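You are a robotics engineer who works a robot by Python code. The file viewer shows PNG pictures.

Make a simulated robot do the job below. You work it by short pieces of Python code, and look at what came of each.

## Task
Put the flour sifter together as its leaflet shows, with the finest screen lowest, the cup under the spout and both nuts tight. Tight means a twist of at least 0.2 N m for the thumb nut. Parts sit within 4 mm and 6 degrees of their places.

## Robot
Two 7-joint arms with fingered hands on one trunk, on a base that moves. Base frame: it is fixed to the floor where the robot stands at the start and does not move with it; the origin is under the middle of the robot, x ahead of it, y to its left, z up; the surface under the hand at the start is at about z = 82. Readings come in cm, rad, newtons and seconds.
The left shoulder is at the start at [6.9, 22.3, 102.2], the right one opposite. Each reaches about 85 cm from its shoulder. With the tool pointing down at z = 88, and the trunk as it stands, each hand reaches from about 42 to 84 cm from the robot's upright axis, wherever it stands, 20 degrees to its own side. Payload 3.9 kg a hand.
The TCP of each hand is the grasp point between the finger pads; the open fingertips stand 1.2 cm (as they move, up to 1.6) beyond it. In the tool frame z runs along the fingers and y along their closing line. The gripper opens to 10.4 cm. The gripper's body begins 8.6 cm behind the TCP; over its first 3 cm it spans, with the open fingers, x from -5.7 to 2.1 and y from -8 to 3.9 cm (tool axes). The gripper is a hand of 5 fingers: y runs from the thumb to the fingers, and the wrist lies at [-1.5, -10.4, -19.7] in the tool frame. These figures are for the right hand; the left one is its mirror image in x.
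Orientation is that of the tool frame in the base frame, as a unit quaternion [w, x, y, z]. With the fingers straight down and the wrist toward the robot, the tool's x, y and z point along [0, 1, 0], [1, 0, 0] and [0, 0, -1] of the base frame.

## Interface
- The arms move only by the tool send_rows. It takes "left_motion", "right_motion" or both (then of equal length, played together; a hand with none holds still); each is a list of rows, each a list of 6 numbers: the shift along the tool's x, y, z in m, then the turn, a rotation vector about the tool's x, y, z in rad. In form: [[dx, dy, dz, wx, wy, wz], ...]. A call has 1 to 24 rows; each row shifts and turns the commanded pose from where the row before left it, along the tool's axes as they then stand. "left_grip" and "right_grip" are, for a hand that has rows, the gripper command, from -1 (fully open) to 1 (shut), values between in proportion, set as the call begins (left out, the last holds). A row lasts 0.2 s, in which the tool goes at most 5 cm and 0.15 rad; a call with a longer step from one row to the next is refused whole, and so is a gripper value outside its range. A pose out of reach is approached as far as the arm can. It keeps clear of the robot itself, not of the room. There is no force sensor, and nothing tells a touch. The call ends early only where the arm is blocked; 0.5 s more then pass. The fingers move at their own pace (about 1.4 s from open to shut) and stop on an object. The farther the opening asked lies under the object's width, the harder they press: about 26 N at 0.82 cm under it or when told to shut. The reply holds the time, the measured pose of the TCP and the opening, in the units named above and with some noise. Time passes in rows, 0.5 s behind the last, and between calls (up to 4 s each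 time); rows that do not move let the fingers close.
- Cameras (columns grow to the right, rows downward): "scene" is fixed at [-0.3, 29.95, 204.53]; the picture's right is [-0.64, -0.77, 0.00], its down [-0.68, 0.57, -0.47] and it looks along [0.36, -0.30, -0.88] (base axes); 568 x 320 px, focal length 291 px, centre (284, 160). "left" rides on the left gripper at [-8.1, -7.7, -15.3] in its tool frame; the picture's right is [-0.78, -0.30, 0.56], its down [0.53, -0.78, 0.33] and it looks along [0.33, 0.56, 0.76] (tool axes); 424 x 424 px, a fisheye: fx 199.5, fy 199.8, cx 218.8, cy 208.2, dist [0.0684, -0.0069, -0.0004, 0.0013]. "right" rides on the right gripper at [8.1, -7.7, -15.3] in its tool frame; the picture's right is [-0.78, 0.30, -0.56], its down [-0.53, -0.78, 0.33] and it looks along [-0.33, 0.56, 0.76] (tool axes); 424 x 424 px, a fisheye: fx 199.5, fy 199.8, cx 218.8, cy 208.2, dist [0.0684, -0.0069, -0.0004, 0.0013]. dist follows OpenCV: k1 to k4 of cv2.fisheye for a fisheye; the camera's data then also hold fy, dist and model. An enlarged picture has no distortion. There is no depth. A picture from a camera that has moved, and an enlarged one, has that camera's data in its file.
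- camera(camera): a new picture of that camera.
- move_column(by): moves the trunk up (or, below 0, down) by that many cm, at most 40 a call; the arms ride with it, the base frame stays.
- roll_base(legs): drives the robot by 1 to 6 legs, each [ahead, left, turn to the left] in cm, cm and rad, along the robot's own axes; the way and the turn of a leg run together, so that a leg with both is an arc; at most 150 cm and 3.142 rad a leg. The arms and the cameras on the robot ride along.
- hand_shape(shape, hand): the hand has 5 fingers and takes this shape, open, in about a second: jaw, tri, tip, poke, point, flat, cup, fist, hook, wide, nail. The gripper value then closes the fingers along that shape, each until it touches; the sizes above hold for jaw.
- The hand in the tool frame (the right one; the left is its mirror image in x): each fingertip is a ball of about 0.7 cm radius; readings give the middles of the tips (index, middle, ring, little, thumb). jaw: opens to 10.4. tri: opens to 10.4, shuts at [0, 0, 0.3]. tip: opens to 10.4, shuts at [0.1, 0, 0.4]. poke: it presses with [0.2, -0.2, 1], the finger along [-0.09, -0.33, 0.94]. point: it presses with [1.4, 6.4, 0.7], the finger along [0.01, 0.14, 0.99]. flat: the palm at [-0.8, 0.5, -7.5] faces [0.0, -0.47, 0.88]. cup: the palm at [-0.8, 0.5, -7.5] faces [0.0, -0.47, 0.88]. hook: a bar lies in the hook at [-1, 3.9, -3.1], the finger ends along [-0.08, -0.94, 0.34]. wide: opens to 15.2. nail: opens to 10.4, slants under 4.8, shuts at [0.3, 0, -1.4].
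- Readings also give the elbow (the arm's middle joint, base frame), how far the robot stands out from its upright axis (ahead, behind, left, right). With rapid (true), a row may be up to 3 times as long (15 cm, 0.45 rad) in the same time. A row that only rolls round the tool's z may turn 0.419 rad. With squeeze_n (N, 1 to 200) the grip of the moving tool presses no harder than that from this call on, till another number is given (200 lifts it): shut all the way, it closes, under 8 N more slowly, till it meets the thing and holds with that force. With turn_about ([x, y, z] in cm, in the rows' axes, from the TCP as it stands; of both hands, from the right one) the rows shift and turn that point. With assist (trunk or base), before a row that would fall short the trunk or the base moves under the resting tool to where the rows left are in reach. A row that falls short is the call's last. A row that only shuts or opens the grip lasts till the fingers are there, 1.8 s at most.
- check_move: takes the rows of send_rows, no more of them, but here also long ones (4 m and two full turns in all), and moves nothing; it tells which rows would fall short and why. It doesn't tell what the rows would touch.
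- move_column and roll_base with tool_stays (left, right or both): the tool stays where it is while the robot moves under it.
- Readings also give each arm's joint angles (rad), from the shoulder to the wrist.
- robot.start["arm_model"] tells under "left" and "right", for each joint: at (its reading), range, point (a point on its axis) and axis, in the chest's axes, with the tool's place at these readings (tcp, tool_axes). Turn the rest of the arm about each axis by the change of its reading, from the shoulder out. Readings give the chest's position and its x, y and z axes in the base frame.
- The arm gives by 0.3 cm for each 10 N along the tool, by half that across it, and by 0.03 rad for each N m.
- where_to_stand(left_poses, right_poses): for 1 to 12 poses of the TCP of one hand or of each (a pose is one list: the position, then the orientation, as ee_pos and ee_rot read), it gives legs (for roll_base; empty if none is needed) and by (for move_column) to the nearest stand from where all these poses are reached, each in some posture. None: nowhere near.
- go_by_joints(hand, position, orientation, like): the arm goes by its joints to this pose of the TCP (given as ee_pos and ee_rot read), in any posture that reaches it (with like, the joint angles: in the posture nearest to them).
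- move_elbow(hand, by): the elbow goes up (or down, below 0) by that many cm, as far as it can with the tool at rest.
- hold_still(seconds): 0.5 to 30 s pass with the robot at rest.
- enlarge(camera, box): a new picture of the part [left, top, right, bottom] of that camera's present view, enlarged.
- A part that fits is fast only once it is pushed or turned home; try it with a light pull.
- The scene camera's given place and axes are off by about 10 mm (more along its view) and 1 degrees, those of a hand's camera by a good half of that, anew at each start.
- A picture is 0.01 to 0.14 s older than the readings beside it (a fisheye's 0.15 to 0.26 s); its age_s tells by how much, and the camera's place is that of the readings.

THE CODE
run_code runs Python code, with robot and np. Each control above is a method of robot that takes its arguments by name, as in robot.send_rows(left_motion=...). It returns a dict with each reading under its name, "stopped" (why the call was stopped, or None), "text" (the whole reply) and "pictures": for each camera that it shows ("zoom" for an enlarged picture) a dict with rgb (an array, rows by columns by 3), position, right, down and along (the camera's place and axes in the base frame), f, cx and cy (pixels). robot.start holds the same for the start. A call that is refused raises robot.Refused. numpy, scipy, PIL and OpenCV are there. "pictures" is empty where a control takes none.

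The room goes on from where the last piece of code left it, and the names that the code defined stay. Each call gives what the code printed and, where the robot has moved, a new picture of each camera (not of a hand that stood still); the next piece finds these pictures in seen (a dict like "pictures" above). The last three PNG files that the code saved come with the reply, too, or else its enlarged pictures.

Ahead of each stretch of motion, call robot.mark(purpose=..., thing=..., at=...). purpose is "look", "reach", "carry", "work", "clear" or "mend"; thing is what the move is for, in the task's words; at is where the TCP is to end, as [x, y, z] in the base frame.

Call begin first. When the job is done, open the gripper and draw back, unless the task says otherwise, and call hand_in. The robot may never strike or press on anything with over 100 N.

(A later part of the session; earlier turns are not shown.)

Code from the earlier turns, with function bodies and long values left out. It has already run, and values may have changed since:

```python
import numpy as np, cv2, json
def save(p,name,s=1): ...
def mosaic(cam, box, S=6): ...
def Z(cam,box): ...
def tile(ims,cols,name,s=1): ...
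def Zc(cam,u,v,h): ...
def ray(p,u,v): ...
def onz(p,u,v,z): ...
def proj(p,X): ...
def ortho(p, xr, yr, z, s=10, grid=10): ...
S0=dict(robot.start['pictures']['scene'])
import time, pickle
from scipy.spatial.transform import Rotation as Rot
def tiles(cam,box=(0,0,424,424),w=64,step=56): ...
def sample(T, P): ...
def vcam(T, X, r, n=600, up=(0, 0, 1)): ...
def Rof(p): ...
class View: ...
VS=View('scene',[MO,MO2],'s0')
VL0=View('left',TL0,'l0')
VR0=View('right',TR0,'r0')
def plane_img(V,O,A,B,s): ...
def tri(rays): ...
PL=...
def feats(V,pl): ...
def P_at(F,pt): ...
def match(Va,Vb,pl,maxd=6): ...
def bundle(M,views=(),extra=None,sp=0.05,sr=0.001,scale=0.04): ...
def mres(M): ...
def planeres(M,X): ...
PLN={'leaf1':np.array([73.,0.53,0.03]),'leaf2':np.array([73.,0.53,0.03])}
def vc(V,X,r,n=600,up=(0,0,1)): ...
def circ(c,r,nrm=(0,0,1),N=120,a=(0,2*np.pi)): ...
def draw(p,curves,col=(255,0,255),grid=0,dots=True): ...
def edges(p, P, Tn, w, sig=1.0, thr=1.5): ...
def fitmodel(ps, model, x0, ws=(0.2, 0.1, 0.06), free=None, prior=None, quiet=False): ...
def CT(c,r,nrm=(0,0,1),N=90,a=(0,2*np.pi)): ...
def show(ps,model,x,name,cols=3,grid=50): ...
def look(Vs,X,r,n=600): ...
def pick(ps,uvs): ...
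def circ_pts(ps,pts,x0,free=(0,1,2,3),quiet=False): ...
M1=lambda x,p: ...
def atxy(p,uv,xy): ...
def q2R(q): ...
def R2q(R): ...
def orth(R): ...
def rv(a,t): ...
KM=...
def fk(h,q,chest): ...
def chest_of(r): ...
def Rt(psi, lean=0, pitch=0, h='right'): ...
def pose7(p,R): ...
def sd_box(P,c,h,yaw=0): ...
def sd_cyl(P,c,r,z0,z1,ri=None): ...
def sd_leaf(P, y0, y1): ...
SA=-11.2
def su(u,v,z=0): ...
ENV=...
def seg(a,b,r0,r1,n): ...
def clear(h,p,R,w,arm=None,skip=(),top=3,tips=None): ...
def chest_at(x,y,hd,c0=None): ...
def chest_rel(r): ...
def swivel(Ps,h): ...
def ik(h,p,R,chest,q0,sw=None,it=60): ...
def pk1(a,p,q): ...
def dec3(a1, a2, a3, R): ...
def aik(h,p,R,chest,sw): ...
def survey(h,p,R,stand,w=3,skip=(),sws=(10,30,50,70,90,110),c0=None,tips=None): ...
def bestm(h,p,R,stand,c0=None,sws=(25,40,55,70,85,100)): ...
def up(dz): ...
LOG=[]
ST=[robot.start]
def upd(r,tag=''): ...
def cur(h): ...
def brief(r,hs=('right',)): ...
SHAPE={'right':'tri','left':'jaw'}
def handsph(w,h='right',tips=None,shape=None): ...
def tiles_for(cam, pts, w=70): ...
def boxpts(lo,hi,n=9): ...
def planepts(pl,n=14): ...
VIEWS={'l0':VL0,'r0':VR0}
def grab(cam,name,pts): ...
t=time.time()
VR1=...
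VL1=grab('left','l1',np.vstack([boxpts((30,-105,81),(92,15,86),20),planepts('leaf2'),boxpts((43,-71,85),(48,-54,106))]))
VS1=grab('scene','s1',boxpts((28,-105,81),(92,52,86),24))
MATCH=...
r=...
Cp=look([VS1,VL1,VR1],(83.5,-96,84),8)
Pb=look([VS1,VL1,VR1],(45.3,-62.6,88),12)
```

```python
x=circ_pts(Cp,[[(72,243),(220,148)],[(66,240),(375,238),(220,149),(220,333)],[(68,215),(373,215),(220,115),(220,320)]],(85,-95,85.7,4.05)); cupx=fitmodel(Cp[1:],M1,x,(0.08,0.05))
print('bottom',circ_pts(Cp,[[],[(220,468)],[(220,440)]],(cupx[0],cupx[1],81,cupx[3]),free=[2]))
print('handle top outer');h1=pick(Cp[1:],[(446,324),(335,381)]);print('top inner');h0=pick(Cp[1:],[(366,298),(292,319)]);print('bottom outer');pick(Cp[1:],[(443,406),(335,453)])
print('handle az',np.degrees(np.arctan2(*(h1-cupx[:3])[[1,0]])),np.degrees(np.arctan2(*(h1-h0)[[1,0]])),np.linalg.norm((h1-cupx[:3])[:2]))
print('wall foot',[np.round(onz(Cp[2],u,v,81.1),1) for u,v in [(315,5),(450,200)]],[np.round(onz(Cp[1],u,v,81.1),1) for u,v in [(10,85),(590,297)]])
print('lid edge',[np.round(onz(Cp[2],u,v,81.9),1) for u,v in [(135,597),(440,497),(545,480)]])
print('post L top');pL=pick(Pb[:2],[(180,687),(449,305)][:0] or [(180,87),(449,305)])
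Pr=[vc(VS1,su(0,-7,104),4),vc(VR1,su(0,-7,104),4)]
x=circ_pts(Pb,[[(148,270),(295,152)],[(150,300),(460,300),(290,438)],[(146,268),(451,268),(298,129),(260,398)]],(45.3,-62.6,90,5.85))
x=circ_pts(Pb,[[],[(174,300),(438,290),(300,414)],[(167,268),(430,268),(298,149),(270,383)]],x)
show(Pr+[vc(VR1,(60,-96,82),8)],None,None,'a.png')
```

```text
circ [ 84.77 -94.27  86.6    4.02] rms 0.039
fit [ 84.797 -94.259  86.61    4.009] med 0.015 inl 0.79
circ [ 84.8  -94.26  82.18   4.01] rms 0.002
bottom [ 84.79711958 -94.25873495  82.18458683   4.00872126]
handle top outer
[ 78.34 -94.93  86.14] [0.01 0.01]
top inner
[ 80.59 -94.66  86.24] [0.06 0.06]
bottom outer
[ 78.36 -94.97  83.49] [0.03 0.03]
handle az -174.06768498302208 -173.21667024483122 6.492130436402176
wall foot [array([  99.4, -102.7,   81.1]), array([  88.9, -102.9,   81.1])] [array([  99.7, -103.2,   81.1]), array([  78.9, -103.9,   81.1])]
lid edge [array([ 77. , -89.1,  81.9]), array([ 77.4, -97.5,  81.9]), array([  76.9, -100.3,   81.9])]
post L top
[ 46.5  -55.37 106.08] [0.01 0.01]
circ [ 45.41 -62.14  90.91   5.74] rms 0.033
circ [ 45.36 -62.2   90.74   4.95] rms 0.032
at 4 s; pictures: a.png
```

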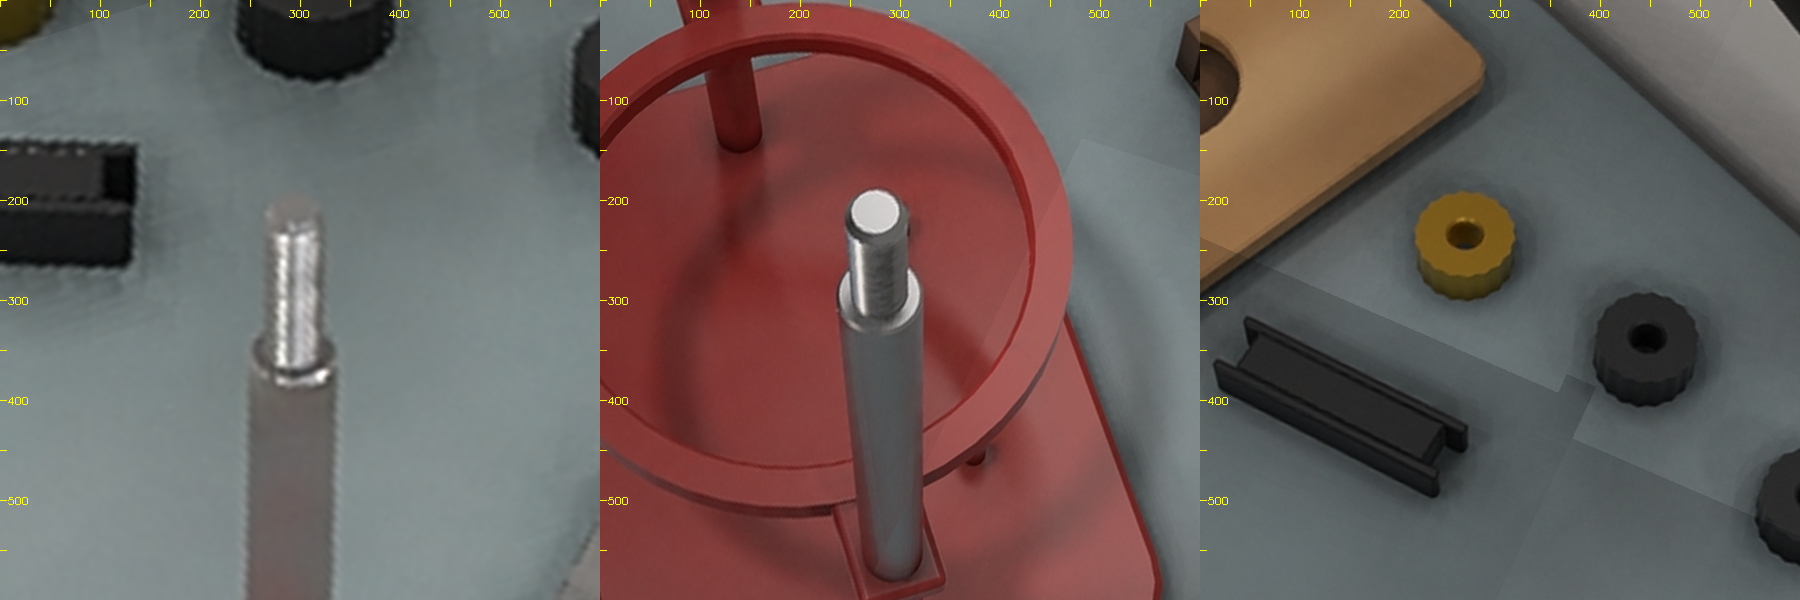

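```python
from scipy.spatial.transform import Slerp
from scipy.interpolate import PchipInterpolator
EOFF=np.array([-0.2,0.6,0.8])
def clear(h,p,R,w,arm=None,skip=(),top=3,tips=None,held=None):
    S,N=handsph(w,h,tips); N=list(N)
    if held is not None: S=np.vstack([S,held]); N+=['held']*len(held)
    P=S[:,:3]@R.T+p; r=S[:,3]
    if arm is not None:
        a=np.vstack([seg(arm[1],arm[3],6,6,8),seg(arm[3],arm[5],5.5,5,8),seg(arm[3],arm[3],7,7,1)]); P=np.vstack([P,a[:,:3]]); r=np.r_[r,a[:,3]]; N+=['upper']*8+['fore']*8+['elbow']
    o=[]
    for k,f in ENV.items():
        if k in skip: continue
        d=f(P-EOFF)-r; i=d.argmin(); o.append((round(float(d[i]),1),k,N[i]))
    return sorted(o)[:top]
def path(p0,R0,wps,step=4.0,rot=0.12,n=None,end=None):
    # smooth path through waypoints [(p,R),...]; returns the poses after each row
    Ps=[np.array(p0,float)]+[np.array(w[0],float) for w in wps]; Rs=[R0]+[w[1] for w in wps]
    d=[max(np.linalg.norm(Ps[i+1]-Ps[i])/step,np.linalg.norm(Rot.from_matrix(Rs[i].T@Rs[i+1]).as_rotvec())/rot,1e-3) for i in range(len(wps))]
    s=np.r_[0,np.cumsum(d)]; L=s[-1]
    fp=PchipInterpolator(s,np.array(Ps)) if len(wps)>1 else (lambda t:Ps[0]+np.outer(t/L,Ps[1]-Ps[0]))
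    fr=Slerp(s,Rot.from_matrix(np.array(Rs)))
    n=n or (int(np.ceil(L))+2 if L>2 else int(np.ceil(L)))
    while True:
        wgt=np.ones(n)
        if n>=4: wgt[0]=wgt[-1]=0.35; wgt[1]=wgt[-2]=0.75
        t=np.clip(np.cumsum(wgt)/wgt.sum()*L,0,L); out=list(zip(fp(t),fr(t).as_matrix()))
        rw=rows_of(p0,R0,out)
        if np.linalg.norm(rw[:,:3],axis=1).max()<0.049 and np.linalg.norm(rw[:,3:],axis=1).max()<0.147: return out
        n+=1
def rows_of(p0,R0,poses):
    o=[]; p,R=np.array(p0,float),R0
    for q,S in poses:
        o.append(np.r_[R.T@(q-p)/100,Rot.from_matrix(R.T@S).as_rotvec()]); p,R=q,S
    return np.array(o)
def cursw(h): r=ST[0]; return swivel(fk(h,r[h+'_joint angles'],chest_of(r))[2],h)
def vet(h,poses,w,skip=(),dsw=(-20,0,20),held=None,ch=None,sw0=None):
    ch=ch or chest_of(ST[0]); sw0=cursw(h) if sw0 is None else sw0
    for ds in dsw:
        worst={}; mm=(9,0,0)
        for i,(p,R) in enumerate(poses):
            o=aik(h,p,R,ch,sw0+ds)
            if o is None: mm=(-9,i,0); Ps=None
            else:
                Ps=fk(h,o[0],ch)[2]; lim=KM[h]['lim']; m=np.minimum(o[0]-lim[:,0],lim[:,1]-o[0])
                if o[1]<mm[0]: mm=(round(o[1],2),i,int(m.argmin())+1)
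            for d,k,n_ in clear(h,p,R,w,Ps,skip,held=held):
                if k not in worst or d<worst[k][0]: worst[k]=(d,k,n_,i)
        print('  sw %.0f margin'%(sw0+ds),mm,sorted(worst.values())[:4])
def chk(h,poses):
    r=robot.check_move(**{h+'_motion':rows_of(*cur(h),poses)[:24].tolist()}); print('  check:',r['text'][:400])
def send(right=None,left=None,rg=None,lg=None,tag='',**kw):
    rw={h:rows_of(*cur(h),ps) for h,ps in (('right',right),('left',left)) if ps is not None}
    n=max(len(v) for v in rw.values())
    for h in rw: rw[h]=np.vstack([rw[h],np.zeros((n-len(rw[h]),6))])
    k=int(np.ceil(n/24)); cuts=np.linspace(0,n,k+1).round().astype(int)
    for a,b in zip(cuts[:-1],cuts[1:]):
        args={h+'_motion':rw[h][a:b].tolist() for h in rw}
        if rg is not None: args['right_grip']=float(rg)
        if lg is not None: args['left_grip']=float(lg)
        r=upd(robot.send_rows(**args,**kw),tag)
        if r['stopped']: print(r['text']); break
    brief(r,list(rw))
    for h,ps in (('right',right),('left',left)):
        if ps is not None:
            p,R=cur(h); print('  err',h,np.round(p-ps[-1][0],2),np.round(np.degrees(Rot.from_matrix(R@ps[-1][1].T).as_rotvec()),2))
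    return r
def G(w,full=10.3): return 1-2*w/full
Rc=Rt(-84,40); pg=np.array([84.8,-94.26,85.15])+5.65*np.array([np.cos(np.radians(-174)),np.sin(np.radians(-174)),0])
pre=pg-Rc[:,2]*7+[0,0,2]
pth=path(*cur('right'),[(pre+[-6,2,9],Rt(-65,30)),(pre,Rc)]); print(len(pth),pre)
vet('right',pth,5); chk('right',pth)
vet('right',path(pre,Rc,[(pg,Rc)]),3.2,skip=('cup',))
```

```text
16 [ 74.70608683 -95.32091302  92.5123111 ]
  sw 42 margin (np.float64(0.04), 0, 6) [(1.2, 'table', 'elbow', 15), (1.7, 'wallR', 'middle', 15), (3.4, 'wknob', 'elbow', 15), (17.5, 'postR', 'upper', 2)]
  sw 62 margin (np.float64(0.3), 0, 6) [(1.7, 'wallR', 'middle', 15), (6.0, 'wknob', 'elbow', 15), (6.5, 'table', 'elbow', 15), (17.5, 'postR', 'upper', 7)]
  sw 82 margin (np.float64(0.52), 0, 2) [(1.7, 'wallR', 'middle', 15), (7.8, 'cup', 'index', 15), (8.0, 'lid', 'middle', 15), (14.0, 'drawer', 'thumb', 12)]
  check: every row is in reach
right fingertips at the last pose, as now bent (base frame): [[76.0, -101.1, 92.8], [74.8, -101.3, 91.7], [69.1, -95.3, 95.2], [67.8, -95.3, 95.0], [74.1, -89.4, 92.4]]
  sw 42 margin (np.float64(0.55), 0, 6) [(-0.8, 'table', 'elbow', 4), (1.1, 'crank2', 'fore', 4), (1.3, 'lid', 'little', 4), (2.2, 'wallR', 'middle', 0)]
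  sw 62 margin (np.float64(0.65), 0, 6) [(1.3, 'lid', 'little', 4), (1.6, 'table', 'middle', 4), (2.2, 'wallR', 'middle', 0), (5.1, 'wknob', 'elbow', 1)]
  sw 82 margin (np.float64(0.8), 0, 6) [(1.3, 'lid', 'little', 4), (1.6, 'table', 'middle', 4), (2.2, 'wallR', 'middle', 0)]
at 4 s; pictures: scene
```

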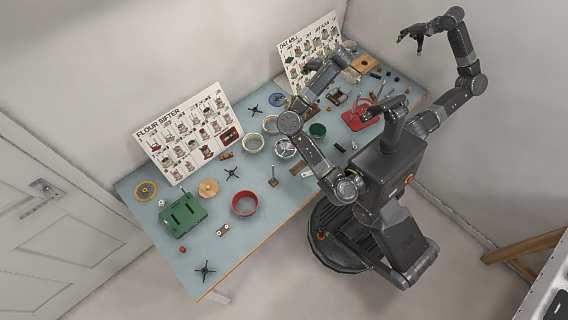

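```python
p1=pre+[-2,0.5,4]
pth=path(*cur('right'),[(pre+[-8,3,11],Rt(-60,28)),(p1,Rc)])
r=send(right=pth,rg=G(3.5),tag='cup pre'); print(r['right_fingertips'])
```

```text
t 7.7 stopped None base [10.45, -38.01, 0.001] chest [13.7, -38.39, 102.99]
  right [72.79, -94.9, 96.37] [-0.019, 0.938, 0.051, 0.343] w 3.42 q [-0.3, 2.13, 0.3, 1.53, 1.17, -0.88, 2.27] elb [28.01, -87.78, 116.8] sw 120
  err right [ 0.08 -0.08 -0.14] [ 0.06 -0.17  0.24]
[[0.94, 2.52, 0.43], [-0.85, 2.38, 0.4], [-2.5, -0.65, -5.54], [-3.68, -0.76, -6.12], [0.03, -2.59, 0.29]]
at 8 s; pictures: scene, right
```

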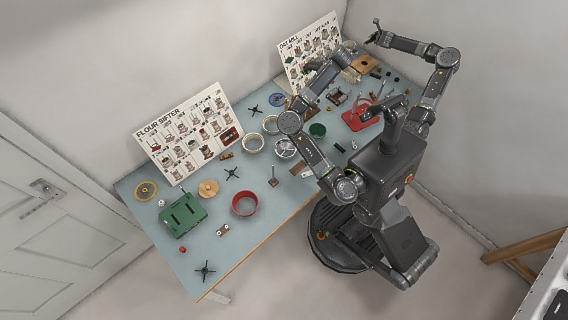

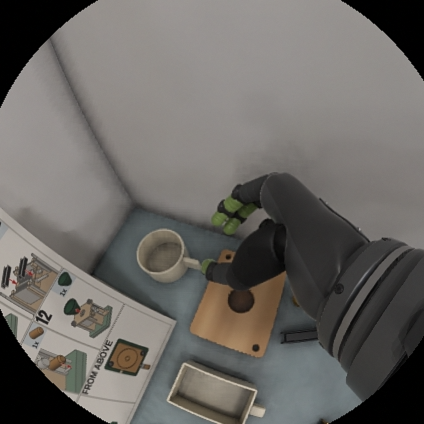

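```python
VR2=grab('right','r2',np.vstack([boxpts((60,-103,82),(92,-70,86),16),planepts('leaf2',20)]))
for Va,Vb in ((VR1,VR2),(VL1,VR2),(VS,VR2),(VR0,VR2)):
    for pl in ('leaf2','table'):
        m=match(Va,Vb,pl,3); 
        if len(m)>200: m=[m[i] for i in np.random.permutation(len(m))[:200]]
        print(Va.name,Vb.name,pl,len(m),end='; '); MATCH+=m
BV=[VL0,VR0,VL1,VR1,VR2]
for sc in (0.2,0.04): r,X=bundle(MATCH,views=BV,scale=sc,sp=0.12,sr=0.003)
for v in BV: print(v.name,np.round(v.d[:3],2),np.round(np.degrees(v.d[3:]),2))
print(PLN)
for tag,s,pc in LOG:
    for h in ('left','right'):
        if h in pc:
            R=q2R(s[h+'_ee_rot']); pf,Rf,_,_=fk(h,s[h+'_joint angles'],chest_of(s))
            print(tag,h,'cam-ee',np.round((pc[h]['position']-s[h+'_ee_pos'])@R,2),np.round(np.degrees(Rot.from_matrix(R.T@Rof(pc[h])).as_rotvec()),2),'fk-ee',np.round(pf-s[h+'_ee_pos'],2),np.round(np.degrees(Rot.from_matrix(Rf@R.T).as_rotvec()),2))
def simq(h,q,poses,ch,W=None):
    q=np.array(q,float); lim=KM[h]['lim']; out=[]; p0,R0=fk(h,q,ch)[:2]
    for p,R in poses:
        for sub in range(4):
            t,Rc_,Ps,As=fk(h,q,ch); e=np.r_[(p-t),Rot.from_matrix(R@Rc_.T).as_rotvec()]/max(1,3-sub)
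            J=np.vstack([np.cross(As,t-Ps).T,As.T]); q=q+np.linalg.pinv(J)@e
        out.append(q.copy())
    return np.array(out)
print(np.round(simq('right',LOG[-2][1]['right_joint angles'],pth,chest_of(ST[0]))[-1],2))
Cp=look([VL1,VR1,VR2],(82.5,-94.5,84.5),8); show(Cp,None,None,'a.png')
```

```text
r1 r2 leaf2 200; r1 r2 table 9; l1 r2 leaf2 200; l1 r2 table 2; s0 r2 leaf2 200; s0 r2 table 12; r0 r2 leaf2 197; r0 r2 table 1; median miss 0.009715164385084773 inl 0.9109442060085837
left [ 0.72  -0.09  -0.266] [-0.294 -0.255 -0.294] sd [0.257 0.199 0.289] [0.202 0.191 0.182]
right [ 0.063  0.117 -0.483] [ 0.056 -0.2    0.199] sd [0.149 0.139 0.335] [0.142 0.14  0.212]
scene [-0.097 -0.587  0.733] [ 0.915  0.847 -0.13 ] sd [0.376 0.383 0.441] [0.135 0.16  0.196]
median miss 0.009525256891708345 inl 0.9104077253218884
left [ 0.681 -0.106 -0.244] [-0.25  -0.271 -0.302] sd [0.251 0.185 0.285] [0.183 0.171 0.17 ]
right [ 0.036  0.115 -0.468] [ 0.109 -0.196  0.238] sd [0.13  0.133 0.334] [0.13  0.124 0.191]
scene [-0.209 -0.601  0.723] [ 0.929  0.866 -0.115] sd [0.312 0.319 0.413] [0.11  0.125 0.168]
l0 [-0.01  0.1   0.02] [-0.06  0.02 -0.02]
r0 [ 0.06  0.04 -0.01] [-0.07 -0.01  0.  ]
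l1 [-0.   -0.13 -0.03] [ 0.07 -0.03  0.07]
r1 [-0.03 -0.05 -0.02] [-0.   -0.11 -0.03]
r2 [-0.03  0.05  0.04] [ 0.09 -0.1   0.09]
{'leaf1': array([7.35974939e+01, 5.74746928e-01, 4.46231012e-02]), 'leaf2': array([7.36104516e+01, 5.74842347e-01, 4.46748192e-02])}
start left cam-ee [ -8.38  -7.85 -15.1 ] [ -38.63  -38.62 -143.74] fk-ee [-0.32  0.17  0.2 ] [-0.25 -0.2   0.14]
start right cam-ee [  8.19  -7.53 -15.37] [-38.56  38.65 143.64] fk-ee [-0.1   0.34  0.28] [-0.   -0.14  0.01]
[-0.31  2.14  0.3   1.52  1.17 -0.88  2.27]
at 8 s; pictures: a.png
```

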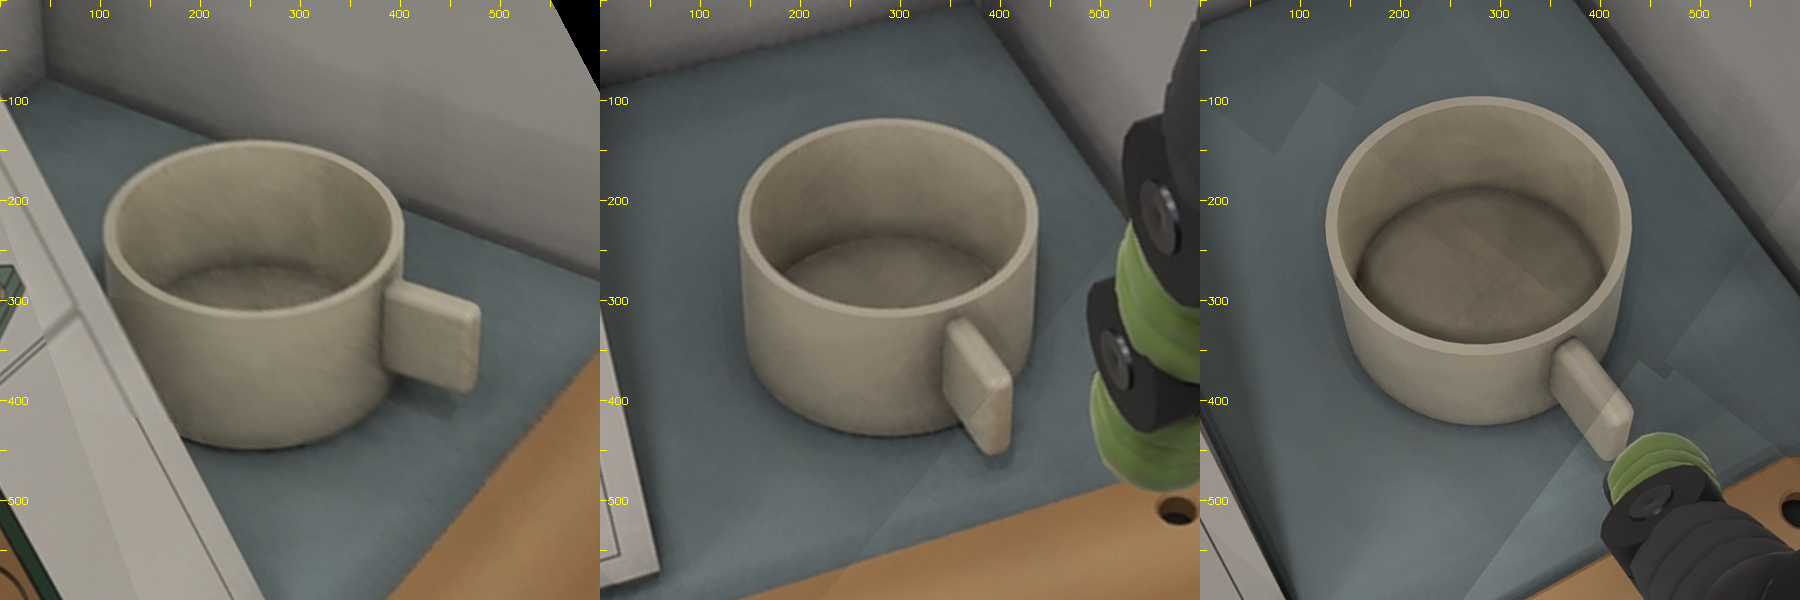

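```python
VL0.st=VR0.st=LOG[0][1]
def camrel(V):
    s=V.st; h=V.cam; R=q2R(s[h+'_ee_rot']); pf,Rf,_,_=fk(h,s[h+'_joint angles'],chest_of(s))
    print(V.name,'cam-ee',np.round((V.p0-s[h+'_ee_pos'])@R,2),np.round(np.degrees(Rot.from_matrix(R.T@V.R0).as_rotvec()),2),'cam-fk',np.round((V.p0-pf)@Rf,2),'fk-ee',np.round(pf-s[h+'_ee_pos'],2),np.round(np.degrees(Rot.from_matrix(Rf@R.T).as_rotvec()),2))
for V in BV: camrel(V)
x=circ_pts(Cp,[[(104,230),(404,230),(255,139),(255,318)],[(139,215),(439,215),(290,118),(290,318)],[(126,225),(432,225),(279,96),(279,355)]],(85,-95,85.7,4.05)); cupx=fitmodel(Cp,M1,x,(0.06,0.04))
print('bottom',circ_pts(Cp,[[(255,450)],[(290,436)],[(279,425)]],(cupx[0],cupx[1],81,cupx[3]),free=[2]))
h1=pick(Cp,[(473,305),(399,379),(421,412)]);h0=pick(Cp,[(396,283),(357,320),(366,342)])
print('handle az',np.degrees(np.arctan2(*(h1-cupx[:3])[[1,0]])),np.degrees(np.arctan2(*(h1-h0)[[1,0]])),np.linalg.norm((h1-cupx[:3])[:2]))
# fingertip check in the right camera
tp=[cur('right')[0]+cur('right')[1]@np.array(t) for t in ST[0]['right_fingertips']]
pv=vc(VR2,cur('right')[0],5,800); 
VL2=grab('left','l2',boxpts(cur('right')[0]-8,cur('right')[0]+8)); pv2=vc(VL2,cur('right')[0],6,800)
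def balls(p,cs,r=0.7): return [circ(c,r,c-p['position'],40) for c in cs]
tile([draw(p,balls(p,tp)) for p in (pv,pv2)],2,'a.png')
```

```text
l0 cam-ee [ -8.38  -7.85 -15.1 ] [ -38.63  -38.62 -143.74] cam-fk [ -8.59  -7.5  -14.89] fk-ee [-0.32  0.17  0.2 ] [-0.25 -0.2   0.14]
r0 cam-ee [  8.19  -7.53 -15.37] [-38.56  38.65 143.64] cam-fk [  7.86  -7.4  -15.11] fk-ee [-0.1   0.34  0.28] [-0.   -0.14  0.01]
l1 cam-ee [ -8.2   -7.89 -15.16] [ -38.56  -38.39 -143.69] cam-fk [ -8.48  -7.7  -15.15] fk-ee [-0.2   0.24 -0.01] [-0.18 -0.04  0.09]
r1 cam-ee [  8.14  -7.62 -15.3 ] [-38.6   38.39 143.61] cam-fk [  7.97  -7.49 -15.3 ] fk-ee [-0.12  0.12  0.03] [-0.16 -0.07 -0.07]
r2 cam-ee [  8.26  -7.58 -15.3 ] [-38.59  38.54 143.48] cam-fk [  8.24  -7.43 -14.94] fk-ee [-0.21  0.09  0.31] [-0.12 -0.09 -0.02]
circ [ 84.11 -94.72  86.18   4.  ] rms 0.029
fit [ 84.157 -94.727  86.15    4.   ] med 0.012 inl 0.78
circ [ 84.16 -94.73  81.71   4.  ] rms 0.01
bottom [ 84.15731291 -94.72666918  81.71050622   3.99956142]
[ 77.75 -95.45  85.8 ] [0.04 0.05 0.04]
[ 79.98 -95.15  85.82] [0.07 0.02 0.07]
handle az -173.52999122370966 -172.31501162521914 6.451422717748359
at 8 s; pictures: a.png
```

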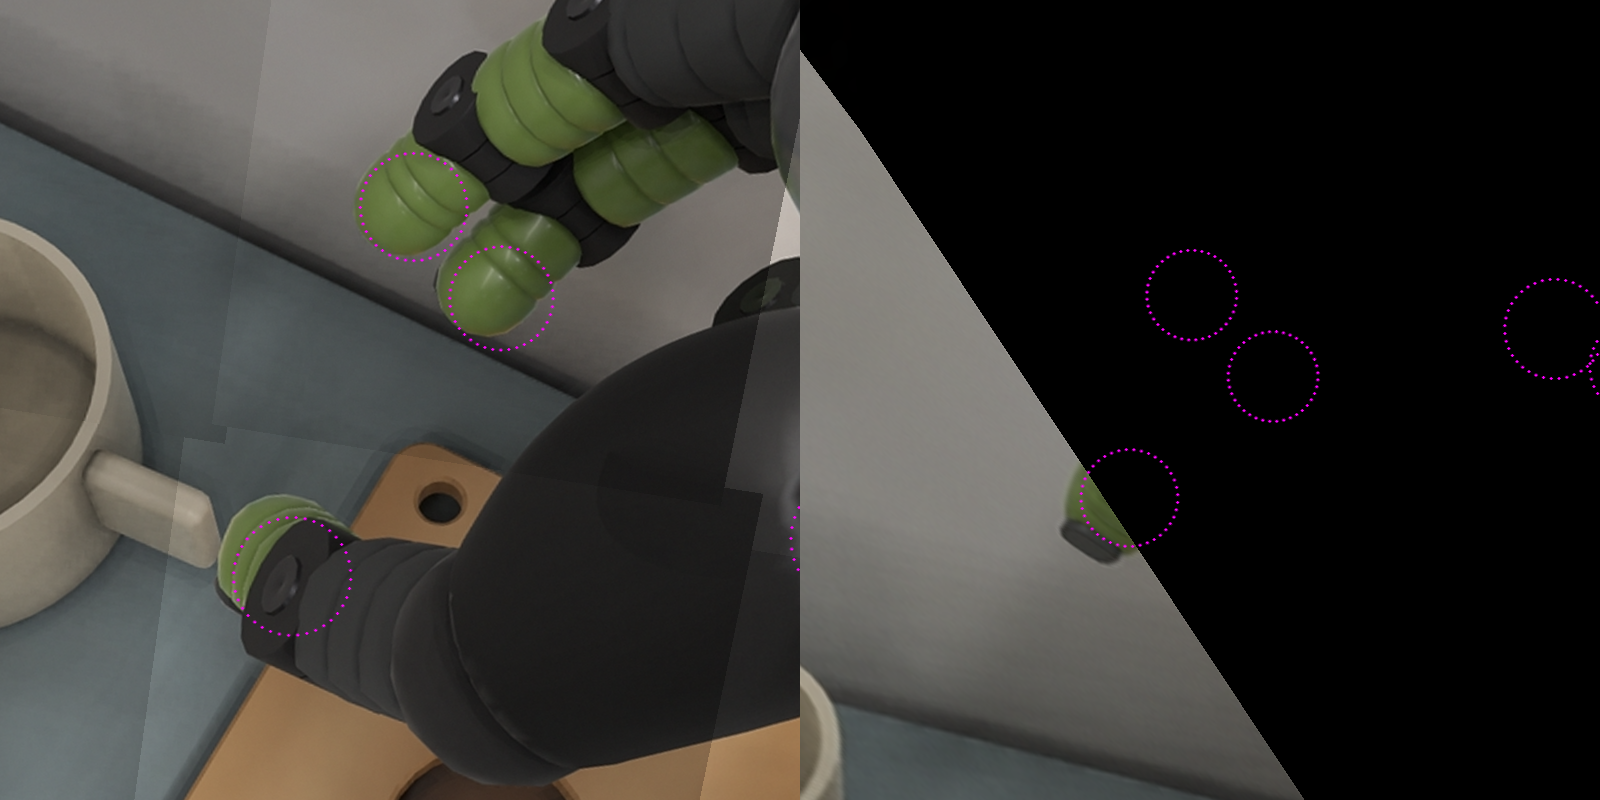

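```python
EOFF=np.array([-0.5,0.1,0.55])
def vet(h,poses,w,skip=(),held=None,ch=None,q0=None,top=5):
    ch=ch or chest_of(ST[0]); q0=ST[0][h+'_joint angles'] if q0 is None else q0
    Q=simq(h,q0,poses,ch); lim=KM[h]['lim']; m=np.minimum(Q-lim[:,0],lim[:,1]-Q); i,j=np.unravel_index(m.argmin(),m.shape); worst={}
    for n,((p,R),q) in enumerate(zip(poses,Q)):
        Ps=fk(h,q,ch)[2]
        for d,k,n_ in clear(h,p,R,w,Ps,skip,top=top,held=held):
            if k not in worst or d<worst[k][0]: worst[k]=(d,k,n_,n)
    dq=abs(np.diff(np.vstack([q0,Q]),axis=0)).max()
    print('  rows',len(poses),'margin %.2f (row %d j%d) dq %.2f'%(m.min(),i,j+1,dq),'q',np.round(Q[-1],2).tolist(),'sw %.0f'%swivel(Ps,h),'elb',np.round(Ps[3]).tolist(),sorted(worst.values())[:top])
    return Q[-1]
def az(a): return np.array([np.cos(np.radians(a)),np.sin(np.radians(a)),0])
Rc=Rt(-83.3,40); pg=np.array([cupx[0],cupx[1],84.7])+5.65*az(-173.3)
pth=path(*cur('right'),[(pg-Rc[:,2]*4+[0,0,1],Rc),(pg,Rc)],step=2.5)
vet('right',pth,3.5,skip=('cup',))
r=send(right=pth,tag='cup at')
V=grab('right','tmp',boxpts(pg-4,pg+[9,4,3])); 
tp=[cur('right')[0]+cur('right')[1]@np.array(t) for t in ST[0]['right_fingertips']]
pv=vc(V,pg+[2,0,0],7,800); tile([draw(pv,balls(pv,tp[:2]+tp[4:])+[circ(cupx[:3],4),h0,h1])],1,'a.png')
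```

```text
rows 8 margin 0.31 (row 7 j2) dq 0.08 q [-0.78, 2.26, 0.4, 1.27, 1.07, -0.65, 2.5] sw 134 elb [37.0, -85.0, 112.0] [(1.1, 'lid', 'little', 7), (1.4, 'table', 'middle', 7), (2.1, 'wallR', 'middle', 4), (4.9, 'leaf2', 'thumb', 7), (7.4, 'drawer', 'wrist', 7)]
t 9.7 stopped None base [10.45, -38.01, 0.001] chest [13.74, -38.39, 102.99]
  right [78.44, -95.55, 84.72] [-0.019, 0.938, 0.051, 0.342] w 3.42 q [-0.77, 2.24, 0.4, 1.29, 1.06, -0.66, 2.5] elb [35.93, -85.43, 112.45] sw 133
  err right [-0.11 -0.16  0.02] [ 0.05 -0.06 -0.46]
at 10 s; pictures: scene, right, a.png
```

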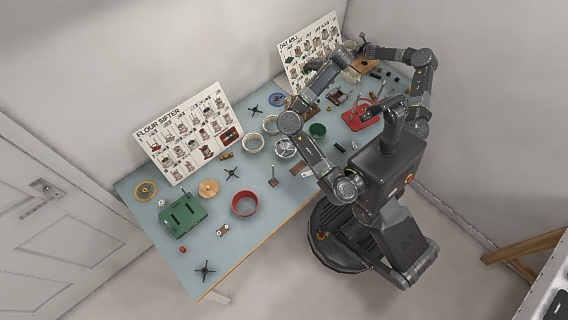

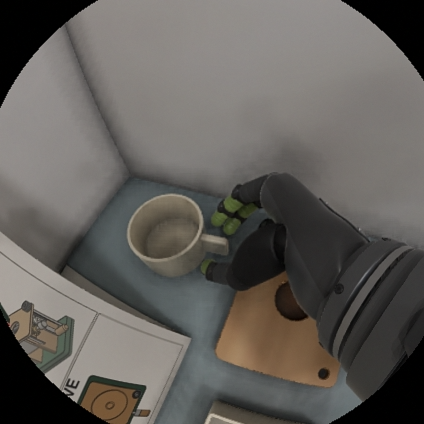

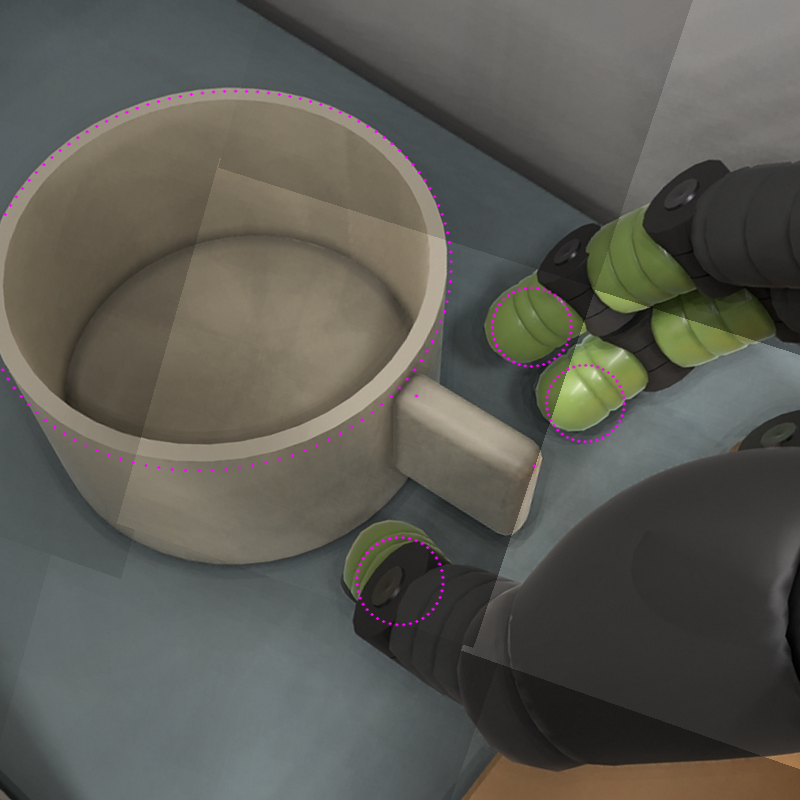

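```python
def MT(x,p): return [CT(x[:3],x[3],(x[4],x[5],1))]
pv=vc(V,cupx[:3],5.5,700); x=fitmodel([pv],MT,list(cupx)+[0,0],(0.2,0.1,0.05),free=[0,1,2]); print('cup in tool',np.round((x[:3]-cur('right')[0])@cur('right')[1],2))
VIEWS['r3']=V; V.name='r3'; camrel(V)
def grip(h,g,n=1,**kw):
    r=upd(robot.send_rows(**{h+'_motion':[[0]*6]*n,h+'_grip':float(g)},**kw),'grip'); print('grip t',r['time'],r['stopped'],'w',r[h+'_width'],r[h+'_fingertips']); return r
grip('right',1.0,squeeze_n=25)
robot.mark(purpose='carry',thing='cup',at=[39.8,-61.4,85.9])
p,R=cur('right'); r=send(right=path(p,R,[(p+[-0.5,0,3],R)],step=1.2),tag='cup lift'); print(r['right_fingertips'])
V=grab('right','tmp',boxpts(p+[-3,-5,-1],p+[11,6,6]))
pv=vc(V,cupx[:3]+[-0.5,0,3],7,800); x=fitmodel([pv],MT,list(cupx[:3]+[-0.5,0,3])+[4,0,0],(0.5,0.3,0.1,0.05),free=[0,1,2,4,5]); show([pv],MT,x,'a.png',1)
```

```text
fit [ 84.361 -94.861  85.991   4.      0.      0.   ] med 0.004 inl 1.0
cup in tool [ 5.38 -0.04  2.86]
r3 cam-ee [  8.3   -7.65 -15.33] [-38.5   38.38 143.63] cam-fk [  8.24  -7.44 -14.98] fk-ee [-0.18  0.18  0.32] [-0.1 -0.   0.2]
grip t 11.9 None w 0.11 [[0.6, 0.66, 0.36], [-0.57, 0.73, 0.35], [-2.54, -0.81, -6.18], [-3.54, -0.77, -6.7], [0.03, -0.96, 0.37]]
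t 13.4 stopped None base [10.45, -38.01, 0.001] chest [13.74, -38.4, 102.99]
  right [77.79, -95.48, 87.82] [-0.019, 0.939, 0.052, 0.341] w 0.19 q [-0.68, 2.22, 0.39, 1.33, 1.1, -0.71, 2.43] elb [34.68, -85.8, 113.7] sw 130
  err right [-0.11  0.08  0.09] [-0.12  0.14 -0.04]
[[0.52, 0.89, 0.37], [-1.12, 0.77, 0.32], [-2.55, -0.45, -6.48], [-3.64, -0.46, -7.1], [0.03, -0.96, 0.37]]
fit [ 8.3756e+01 -9.5100e+01  8.8696e+01  4.0000e+00  7.8000e-02 -6.4000e-02] med 0.002 inl 1.0
at 13 s; pictures: scene, right, a.png
```

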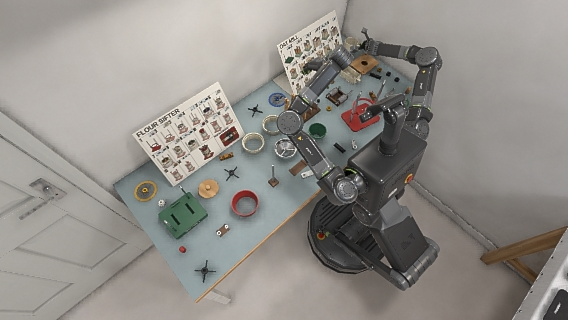

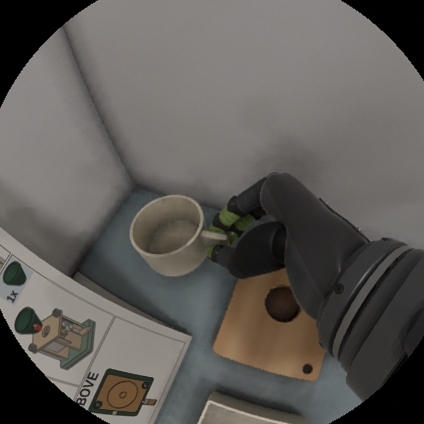

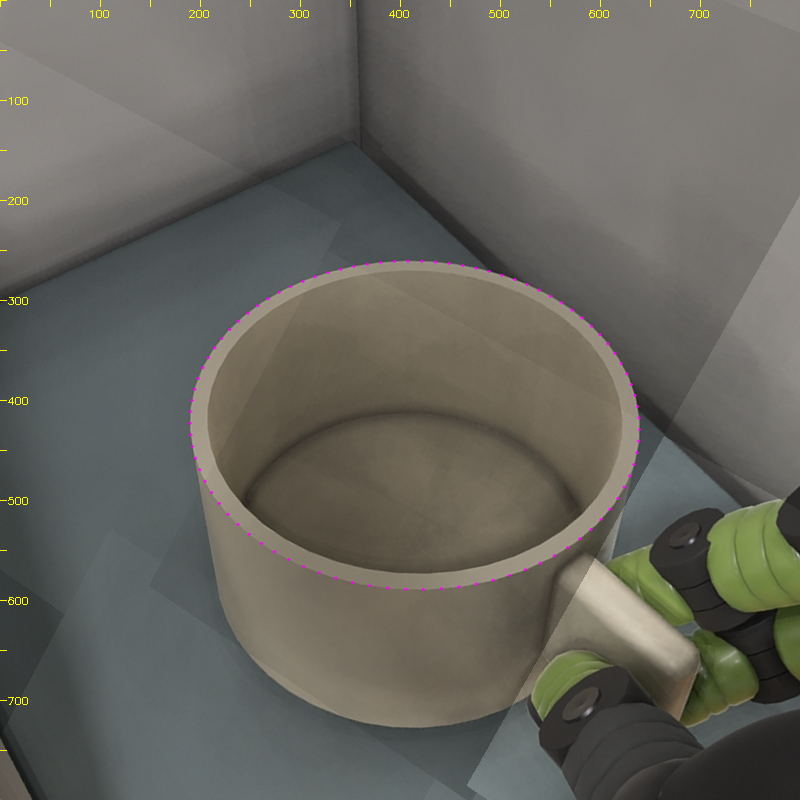

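```python
print([np.round(onz(View('scene',[S0]).tiles()[0],u,v,0)) for u,v in [(0,288),(0,319),(60,319),(140,319),(90,245)]])
pC,RC=cur('right'); cup_c=(x[:3]-pC)@RC; cup_n=RC.T@(np.array([x[4],x[5],1])/np.linalg.norm([x[4],x[5],1])); print(cup_c,cup_n)
heldcup=np.array([list(cup_c-cup_n*2.2)+[4.5]])
def base_T(r=None):
    x_,y_,a=(r or ST[0])['robot x, y, heading']; return np.array([x_,y_,0]),rv([0,0,1],a)
def w_of(stand,p,R): Zr=rv([0,0,1],np.radians(stand[2])); return Zr@np.array(p,float)+[stand[0],stand[1],0],Zr@R
def r_of(stand,p,R): Zr=rv([0,0,1],np.radians(stand[2])); return Zr.T@(np.array(p,float)-[stand[0],stand[1],0]),Zr.T@R
def stand_now(): x_,y_,a=ST[0]['robot x, y, heading']; return (x_,y_,np.degrees(a))
def via(stand,p,R): return w_of(stand_now(),*r_of(stand,p,R))
S_A=(-4,-12,-30)
del ENV['cup']
for SAt in [(0,-15,-25),(-4,-12,-30),(-6,-10,-35)]:
    print(SAt)
    hi=(su(-12,0,114),Rt(SA-85,40)); tgt=via(SAt,*hi); print('  ',np.round(tgt[0]))
    pth=path(pC,RC,[(pC+[-5,1,14],RC),tgt]); q=vet('right',pth,1,held=heldcup,skip=('lid','table'))
    p2=path(*hi,[(su(-18,0,102),Rt(SA-90,40)),(su(-16,0,88),Rt(SA-90,42)),(su(-5.7,0,86.6),Rt(SA-90,42))]); vet('right',p2,1,ch=chest_at(*SAt),q0=q,skip=('table','plate','sring'))
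pl=w_of(stand_now(),(42,30,117),Rt(-60,0,20,'left'))
pthL=path(*cur('left'),[pl]); vet('left',pthL,10)
```

```text
[array([129., 154.,   0.]), array([111., 159.,   0.]), array([ 88., 131.,   0.]), array([56., 94.,  0.]), array([119.,  99.,   0.])]
[5.14187642 0.28090194 3.16035808] [ 0.69257238  0.0715756  -0.71778857]
(0, -15, -25)
   [ 60. -65. 114.]
  rows 16 margin 0.10 (row 15 j2) dq 0.11 q [0.13, 2.47, 0.65, 2.03, 1.66, -1.33, 2.41] sw 130 elb [21.0, -80.0, 128.0] [(3.0, 'wallR', 'middle', 0), (3.2, 'leaf2', 'held', 1), (10.2, 'drawer', 'thumb', 0), (10.3, 'wallB', 'held', 0), (10.9, 'postR', 'upper', 0)]
  rows 12 margin -0.41 (row 8 j7) dq 0.19 q [-0.59, 2.64, 0.52, 2.16, 0.95, -1.23, 3.31] sw 140 elb [10.0, -61.0, 122.0] [(5.7, 'postR', 'index', 11), (6.3, 'postL', 'thumb', 11), (14.2, 'bear', 'index', 11), (14.3, 'chan', 'wrist', 11), (15.9, 'rolls', 'index', 11)]
(-4, -12, -30)
   [ 67. -61. 114.]
  rows 17 margin -0.03 (row 16 j2) dq 0.11 q [-0.07, 2.59, 0.7, 1.82, 1.64, -1.21, 2.35] sw 134 elb [27.0, -76.0, 129.0] [(3.0, 'wallR', 'middle', 0), (3.2, 'leaf2', 'held', 1), (10.2, 'drawer', 'thumb', 0), (10.4, 'wallB', 'held', 0), (11.0, 'postR', 'upper', 0)]
  rows 12 margin -0.30 (row 8 j7) dq 0.17 q [-0.68, 2.77, 0.57, 1.9, 1.0, -1.09, 3.18] sw 142 elb [7.0, -57.0, 120.0] [(5.7, 'postR', 'index', 11), (6.3, 'postL', 'thumb', 11), (14.2, 'bear', 'index', 11), (14.3, 'chan', 'wrist', 11), (15.9, 'rolls', 'index', 11)]
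(-6, -10, -35)
   [ 72. -56. 114.]
  rows 19 margin -0.14 (row 18 j2) dq 0.12 q [-0.2, 2.7, 0.76, 1.65, 1.66, -1.13, 2.28] sw 137 elb [31.0, -73.0, 129.0] [(3.0, 'wallR', 'middle', 0), (3.2, 'leaf2', 'held', 1), (10.1, 'drawer', 'thumb', 0), (10.4, 'wallB', 'held', 0), (11.0, 'postR', 'upper', 0)]
  rows 12 margin -0.33 (row 11 j2) dq 0.16 q [-0.75, 2.9, 0.6, 1.7, 1.06, -0.99, 3.08] sw 145 elb [5.0, -53.0, 119.0] [(5.7, 'postR', 'index', 11), (6.3, 'postL', 'thumb', 11), (14.2, 'bear', 'index', 11), (14.3, 'chan', 'wrist', 11), (15.9, 'rolls', 'index', 11)]
  rows 12 margin 0.00 (row 0 j6) dq 0.16 q [1.71, 0.92, -0.22, 1.6, 1.91, -1.9, -0.12] sw 20 elb [38.0, 10.0, 103.0] [(2.1, 'shaft', 'elbow', 5), (9.3, 'hopper', 'elbow', 10), (14.1, 'table', 'elbow', 11), (14.7, 'wood', 'middle', 0), (15.7, 'postL', 'thumb', 0)]
at 13 s; pictures: none, as the robot has not moved
```

```python
def aiks(h,p,R,chest,sw):
    k=KM[h]; c,Rc=chest; Wb=np.array(p,float)+R@k['Wt']; Sb=Rc@k['S']+c; d=np.linalg.norm(Wb-Sb)
    if d>k['d4'].max() or d<k['d4'].min(): return []
    q4=np.interp(-d,-k['d4'],k['q4']); R4=rv(k['A'][3],q4-k['at'][3]); w0=k['P'][3]+R4@(k['W']-k['P'][3])-k['S']; e0=k['P'][3]-k['S']
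    a0=w0/np.linalg.norm(w0); b0=e0-a0*(a0@e0); b0/=np.linalg.norm(b0)
    a=(Wb-Sb)/d; dn=np.array([0,0,-1.]); dn-=a*(dn@a); dn/=np.linalg.norm(dn); out=np.cross(a,dn)*(1 if h=='left' else -1)
    b=dn*np.cos(np.radians(sw))+out*np.sin(np.radians(sw))
    Rs=Rc.T@np.stack([a,b,np.cross(a,b)],1)@np.stack([a0,b0,np.cross(a0,b0)],1).T
    Rw=(Rs@R4).T@Rc.T@R@k['R'].T; lim=k['lim']; mid=lim.mean(1); o=[]
    for s in dec3(*k['A'][:3],Rs):
        for w in dec3(*k['A'][4:],Rw):
            q=np.r_[s,q4-k['at'][3],w]+k['at']; q=(q-mid+np.pi)%(2*np.pi)-np.pi+mid
            m=np.minimum(q-lim[:,0],lim[:,1]-q).min()
            if m>0 and q[5]<0.3: o.append(q)
    return o
def marg(h,Q): lim=KM[h]['lim']; return np.minimum(Q-lim[:,0],lim[:,1]-Q).min()
def scan(h,start,poses,ch,sws=range(20,131,15),show_=True):
    res=[]
    for sw in sws:
        for q in aiks(h,*start,ch,sw):
            Q=np.vstack([q,simq(h,q,poses,ch)]); dq=abs(np.diff(Q,axis=0)).max(); E=np.array([fk(h,a,ch)[2][3] for a in Q])
            res.append((marg(h,Q),sw,q,dq,E[:,2].min(),swivel(fk(h,Q[-1],ch)[2],h)))
    res.sort(key=lambda t:-t[0])
    if show_:
        for m,sw,q,dq,ez,s2 in res[:4]: print('   m %.2f sw %d->%.0f dq %.2f elbz %.0f'%(m,sw,s2,dq,ez),np.round(q,2).tolist())
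    return res
def vetj(h,q1,w,skip=(),held=None,q0=None,ch=None,n=16):
    ch=ch or chest_of(ST[0]); q0=np.array(ST[0][h+'_joint angles'] if q0 is None else q0); worst={}; T=[]
    for i,t in enumerate(np.linspace(0,1,n)):
        p,R,Ps,_=fk(h,q0+(q1-q0)*t,ch); T.append(p)
        for d,k,n_ in clear(h,p,R,w,Ps,skip,top=5,held=held):
            if k not in worst or d<worst[k][0]: worst[k]=(d,k,n_,i)
    print('  joint move dq',np.round(q1-q0,2).tolist(),sorted(worst.values())[:5],'tcp',np.round(np.array(T)[::5]).tolist())
for SAt in [(0,-15,-25),(-4,-12,-30),(-6,-10,-35),(-8,-5,-30)]:
    print(SAt)
    hi=(su(-12,0,114),Rt(SA-85,40))
    p2=path(*hi,[(su(-18,0,102),Rt(SA-90,40)),(su(-16,0,88),Rt(SA-90,42)),(su(-5.7,0,86.6),Rt(SA-90,42))]); scan('right',hi,p2,chest_at(*SAt))
for sw in (40,60,80):
    for q in aiks('left',*pl,chest_of(ST[0]),sw): print(sw,np.round(q,2),round(marg('left',q),2),np.round(fk('left',q,chest_of(ST[0]))[2][3])); vetj('left',q,10)
```

```text
(0, -15, -25)
   m -0.04 sw 95->107 dq 0.17 elbz 108 [2.63, 0.92, -1.67, 2.01, 1.34, -1.86, 2.37]
   m -0.04 sw 95->107 dq 0.17 elbz 108 [-0.51, 2.22, 1.47, 2.01, 1.34, -1.86, 2.37]
   m -0.20 sw 110->122 dq 0.17 elbz 115 [-0.19, 2.29, 1.07, 2.01, 1.48, -1.63, 2.41]
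   m -0.20 sw 110->122 dq 0.17 elbz 115 [2.95, 0.85, -2.07, 2.01, 1.48, -1.63, 2.41]
(-4, -12, -30)
   m 0.12 sw 95->104 dq 0.14 elbz 107 [2.46, 0.77, -1.61, 1.8, 1.23, -1.75, 2.27]
   m 0.01 sw 80->89 dq 0.14 elbz 101 [2.19, 0.74, -1.25, 1.8, 1.05, -1.94, 2.18]
   m -0.01 sw 95->104 dq 0.14 elbz 107 [-0.68, 2.37, 1.54, 1.8, 1.23, -1.75, 2.27]
   m -0.04 sw 110->119 dq 0.14 elbz 113 [-0.41, 2.41, 1.18, 1.8, 1.39, -1.54, 2.32]
(-6, -10, -35)
   m 0.22 sw 95->102 dq 0.15 elbz 106 [2.37, 0.64, -1.56, 1.63, 1.18, -1.67, 2.19]
   m 0.10 sw 80->86 dq 0.15 elbz 100 [2.15, 0.6, -1.24, 1.63, 0.99, -1.84, 2.1]
   m 0.06 sw 110->117 dq 0.15 elbz 111 [2.6, 0.61, -1.88, 1.63, 1.35, -1.48, 2.25]
   m -0.07 sw 95->102 dq 0.15 elbz 106 [-0.77, 2.51, 1.58, 1.63, 1.18, -1.67, 2.19]
(-8, -5, -30)
   m 0.29 sw 95->105 dq 0.15 elbz 107 [2.44, 0.75, -1.7, 1.55, 1.19, -1.56, 2.1]
   m 0.23 sw 80->90 dq 0.15 elbz 101 [2.2, 0.74, -1.35, 1.55, 1.0, -1.73, 2.01]
   m 0.13 sw 110->120 dq 0.15 elbz 112 [2.66, 0.69, -2.04, 1.55, 1.36, -1.38, 2.15]
   m 0.07 sw 65->74 dq 0.15 elbz 95 [1.99, 0.67, -1.01, 1.55, 0.79, -1.88, 1.89]
40 [ 1.91  1.14 -0.64  1.6   2.12 -1.67 -0.23] 0.34 [ 32.  13. 106.]
  joint move dq [-0.19, 1.09, 0.4, 0.15, 0.98, 0.35, -1.45] [(3.9, 'shaft', 'elbow', 7), (13.0, 'hopper', 'elbow', 14), (14.4, 'wood', 'middle', 1), (14.7, 'postL', 'thumb', 0), (16.4, 'table', 'upper', 15)] tcp [[61.0, -43.0, 110.0], [61.0, -30.0, 112.0], [58.0, -18.0, 114.0], [52.0, -8.0, 117.0]]
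60 [ 2.49  1.27 -1.44  1.6   2.36 -1.46 -0.39] 0.48 [ 26.  15. 110.]
  joint move dq [0.39, 1.22, -0.41, 0.15, 1.21, 0.55, -1.61] [(9.0, 'shaft', 'upper', 4), (14.6, 'wood', 'middle', 0), (14.7, 'postL', 'thumb', 0), (17.1, 'table', 'upper', 0), (19.4, 'hopper', 'elbow', 15)] tcp [[61.0, -43.0, 110.0], [61.0, -29.0, 113.0], [58.0, -17.0, 115.0], [52.0, -8.0, 117.0]]
60 [-0.65  1.87  1.7   1.6   2.36 -1.46 -0.39] 0.5 [ 26.  15. 110.]
  joint move dq [-2.75, 1.83, 2.74, 0.15, 1.21, 0.55, -1.61] [(-5.2, 'shaft', 'elbow', 3), (-2.2, 'hopper', 'elbow', 6), (-1.8, 'table', 'elbow', 7), (5.5, 'ringB', 'little', 6), (6.0, 'wood', 'middle', 3)] tcp [[61.0, -43.0, 110.0], [64.0, -14.0, 97.0], [51.0, 10.0, 102.0], [52.0, -8.0, 117.0]]
80 [ 0.04  1.95  0.8   1.6   2.63 -1.31 -0.6 ] 0.23 [ 21.  14. 115.]
  joint move dq [-2.06, 1.91, 1.83, 0.15, 1.49, 0.71, -1.82] [(-4.4, 'shaft', 'elbow', 3), (-0.5, 'hopper', 'elbow', 6), (3.3, 'table', 'elbow', 7), (6.6, 'wood', 'middle', 3), (10.1, 'ringB', 'ring', 6)] tcp [[61.0, -43.0, 110.0], [63.0, -19.0, 101.0], [54.0, 3.0, 103.0], [52.0, -8.0, 117.0]]
at 13 s; pictures: none, as the robot has not moved
```

```python
q0=np.array(ST[0]['right_joint angles']); ch0=chest_of(ST[0]); out=[]
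hi=(su(-10,0,113),Rt(SA-80,38))
p2=path(*hi,[(su(-13.5,0,104),Rt(SA-86,40)),(su(-15.5,0,88),Rt(SA-90,42)),(su(-5.7,0,86.6),Rt(SA-90,42))])
for SAt in [(x_,y_,hd) for x_ in (-16,-8,0,6) for y_ in (-12,-4,4,12) for hd in (0,-15,-30,-45)]:
    tgt=via(SAt,*hi)
    if not aiks('right',*tgt,ch0,100) or tgt[0][0]>78: continue
    pth=path(pC,RC,[(pC+[-5,1,14],RC),tgt]); Q1=simq('right',q0,pth,ch0); ch=chest_at(*SAt)
    Q2=simq('right',Q1[-1],p2,ch); m0=marg('right',np.vstack([Q1,Q2]))
    rs=[t for t in scan('right',hi,p2,ch,sws=(90,100,110,120),show_=False) if t[2][1]>1.57]
    out.append((round(m0,2),round(marg('right',Q1),2),round(rs[0][0],2) if rs else -9,rs[0][1] if rs else 0,SAt,np.round(tgt[0]).tolist()))
for o in sorted(out,key=lambda t:-t[0])[:6]: print(o)
print()
for o in sorted(out,key=lambda t:-min(t[1],t[2]))[:8]: print(o)
```

```text
(np.float64(0.35), np.float64(0.35), np.float64(0.41), 100, (-8, 12, -15), [71.0, -97.0, 113.0])
(np.float64(0.35), np.float64(0.35), np.float64(0.42), 100, (6, 12, -30), [72.0, -86.0, 113.0])
(np.float64(0.34), np.float64(0.34), np.float64(0.45), 100, (-16, 4, 0), [62.0, -103.0, 113.0])
(np.float64(0.34), np.float64(0.34), np.float64(0.57), 90, (-16, 12, 0), [62.0, -111.0, 113.0])
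(np.float64(0.34), np.float64(0.34), np.float64(0.39), 90, (-8, 4, 0), [54.0, -103.0, 113.0])
(np.float64(0.34), np.float64(0.34), np.float64(0.53), 90, (-8, 12, 0), [54.0, -111.0, 113.0])

(np.float64(0.23), np.float64(0.35), np.float64(0.36), 90, (-8, 4, -15), [69.0, -89.0, 113.0])
(np.float64(0.35), np.float64(0.35), np.float64(0.41), 100, (-8, 12, -15), [71.0, -97.0, 113.0])
(np.float64(0.21), np.float64(0.35), np.float64(0.35), 90, (6, 4, -30), [68.0, -79.0, 113.0])
(np.float64(0.35), np.float64(0.35), np.float64(0.42), 100, (6, 12, -30), [72.0, -86.0, 113.0])
(np.float64(0.31), np.float64(0.34), np.float64(0.37), 100, (-16, -4, 0), [62.0, -95.0, 113.0])
(np.float64(0.34), np.float64(0.34), np.float64(0.45), 100, (-16, 4, 0), [62.0, -103.0, 113.0])
(np.float64(0.34), np.float64(0.34), np.float64(0.57), 90, (-16, 12, 0), [62.0, -111.0, 113.0])
(np.float64(0.34), np.float64(0.34), np.float64(0.39), 90, (-8, 4, 0), [54.0, -103.0, 113.0])
at 13 s; pictures: none, as the robot has not moved
```

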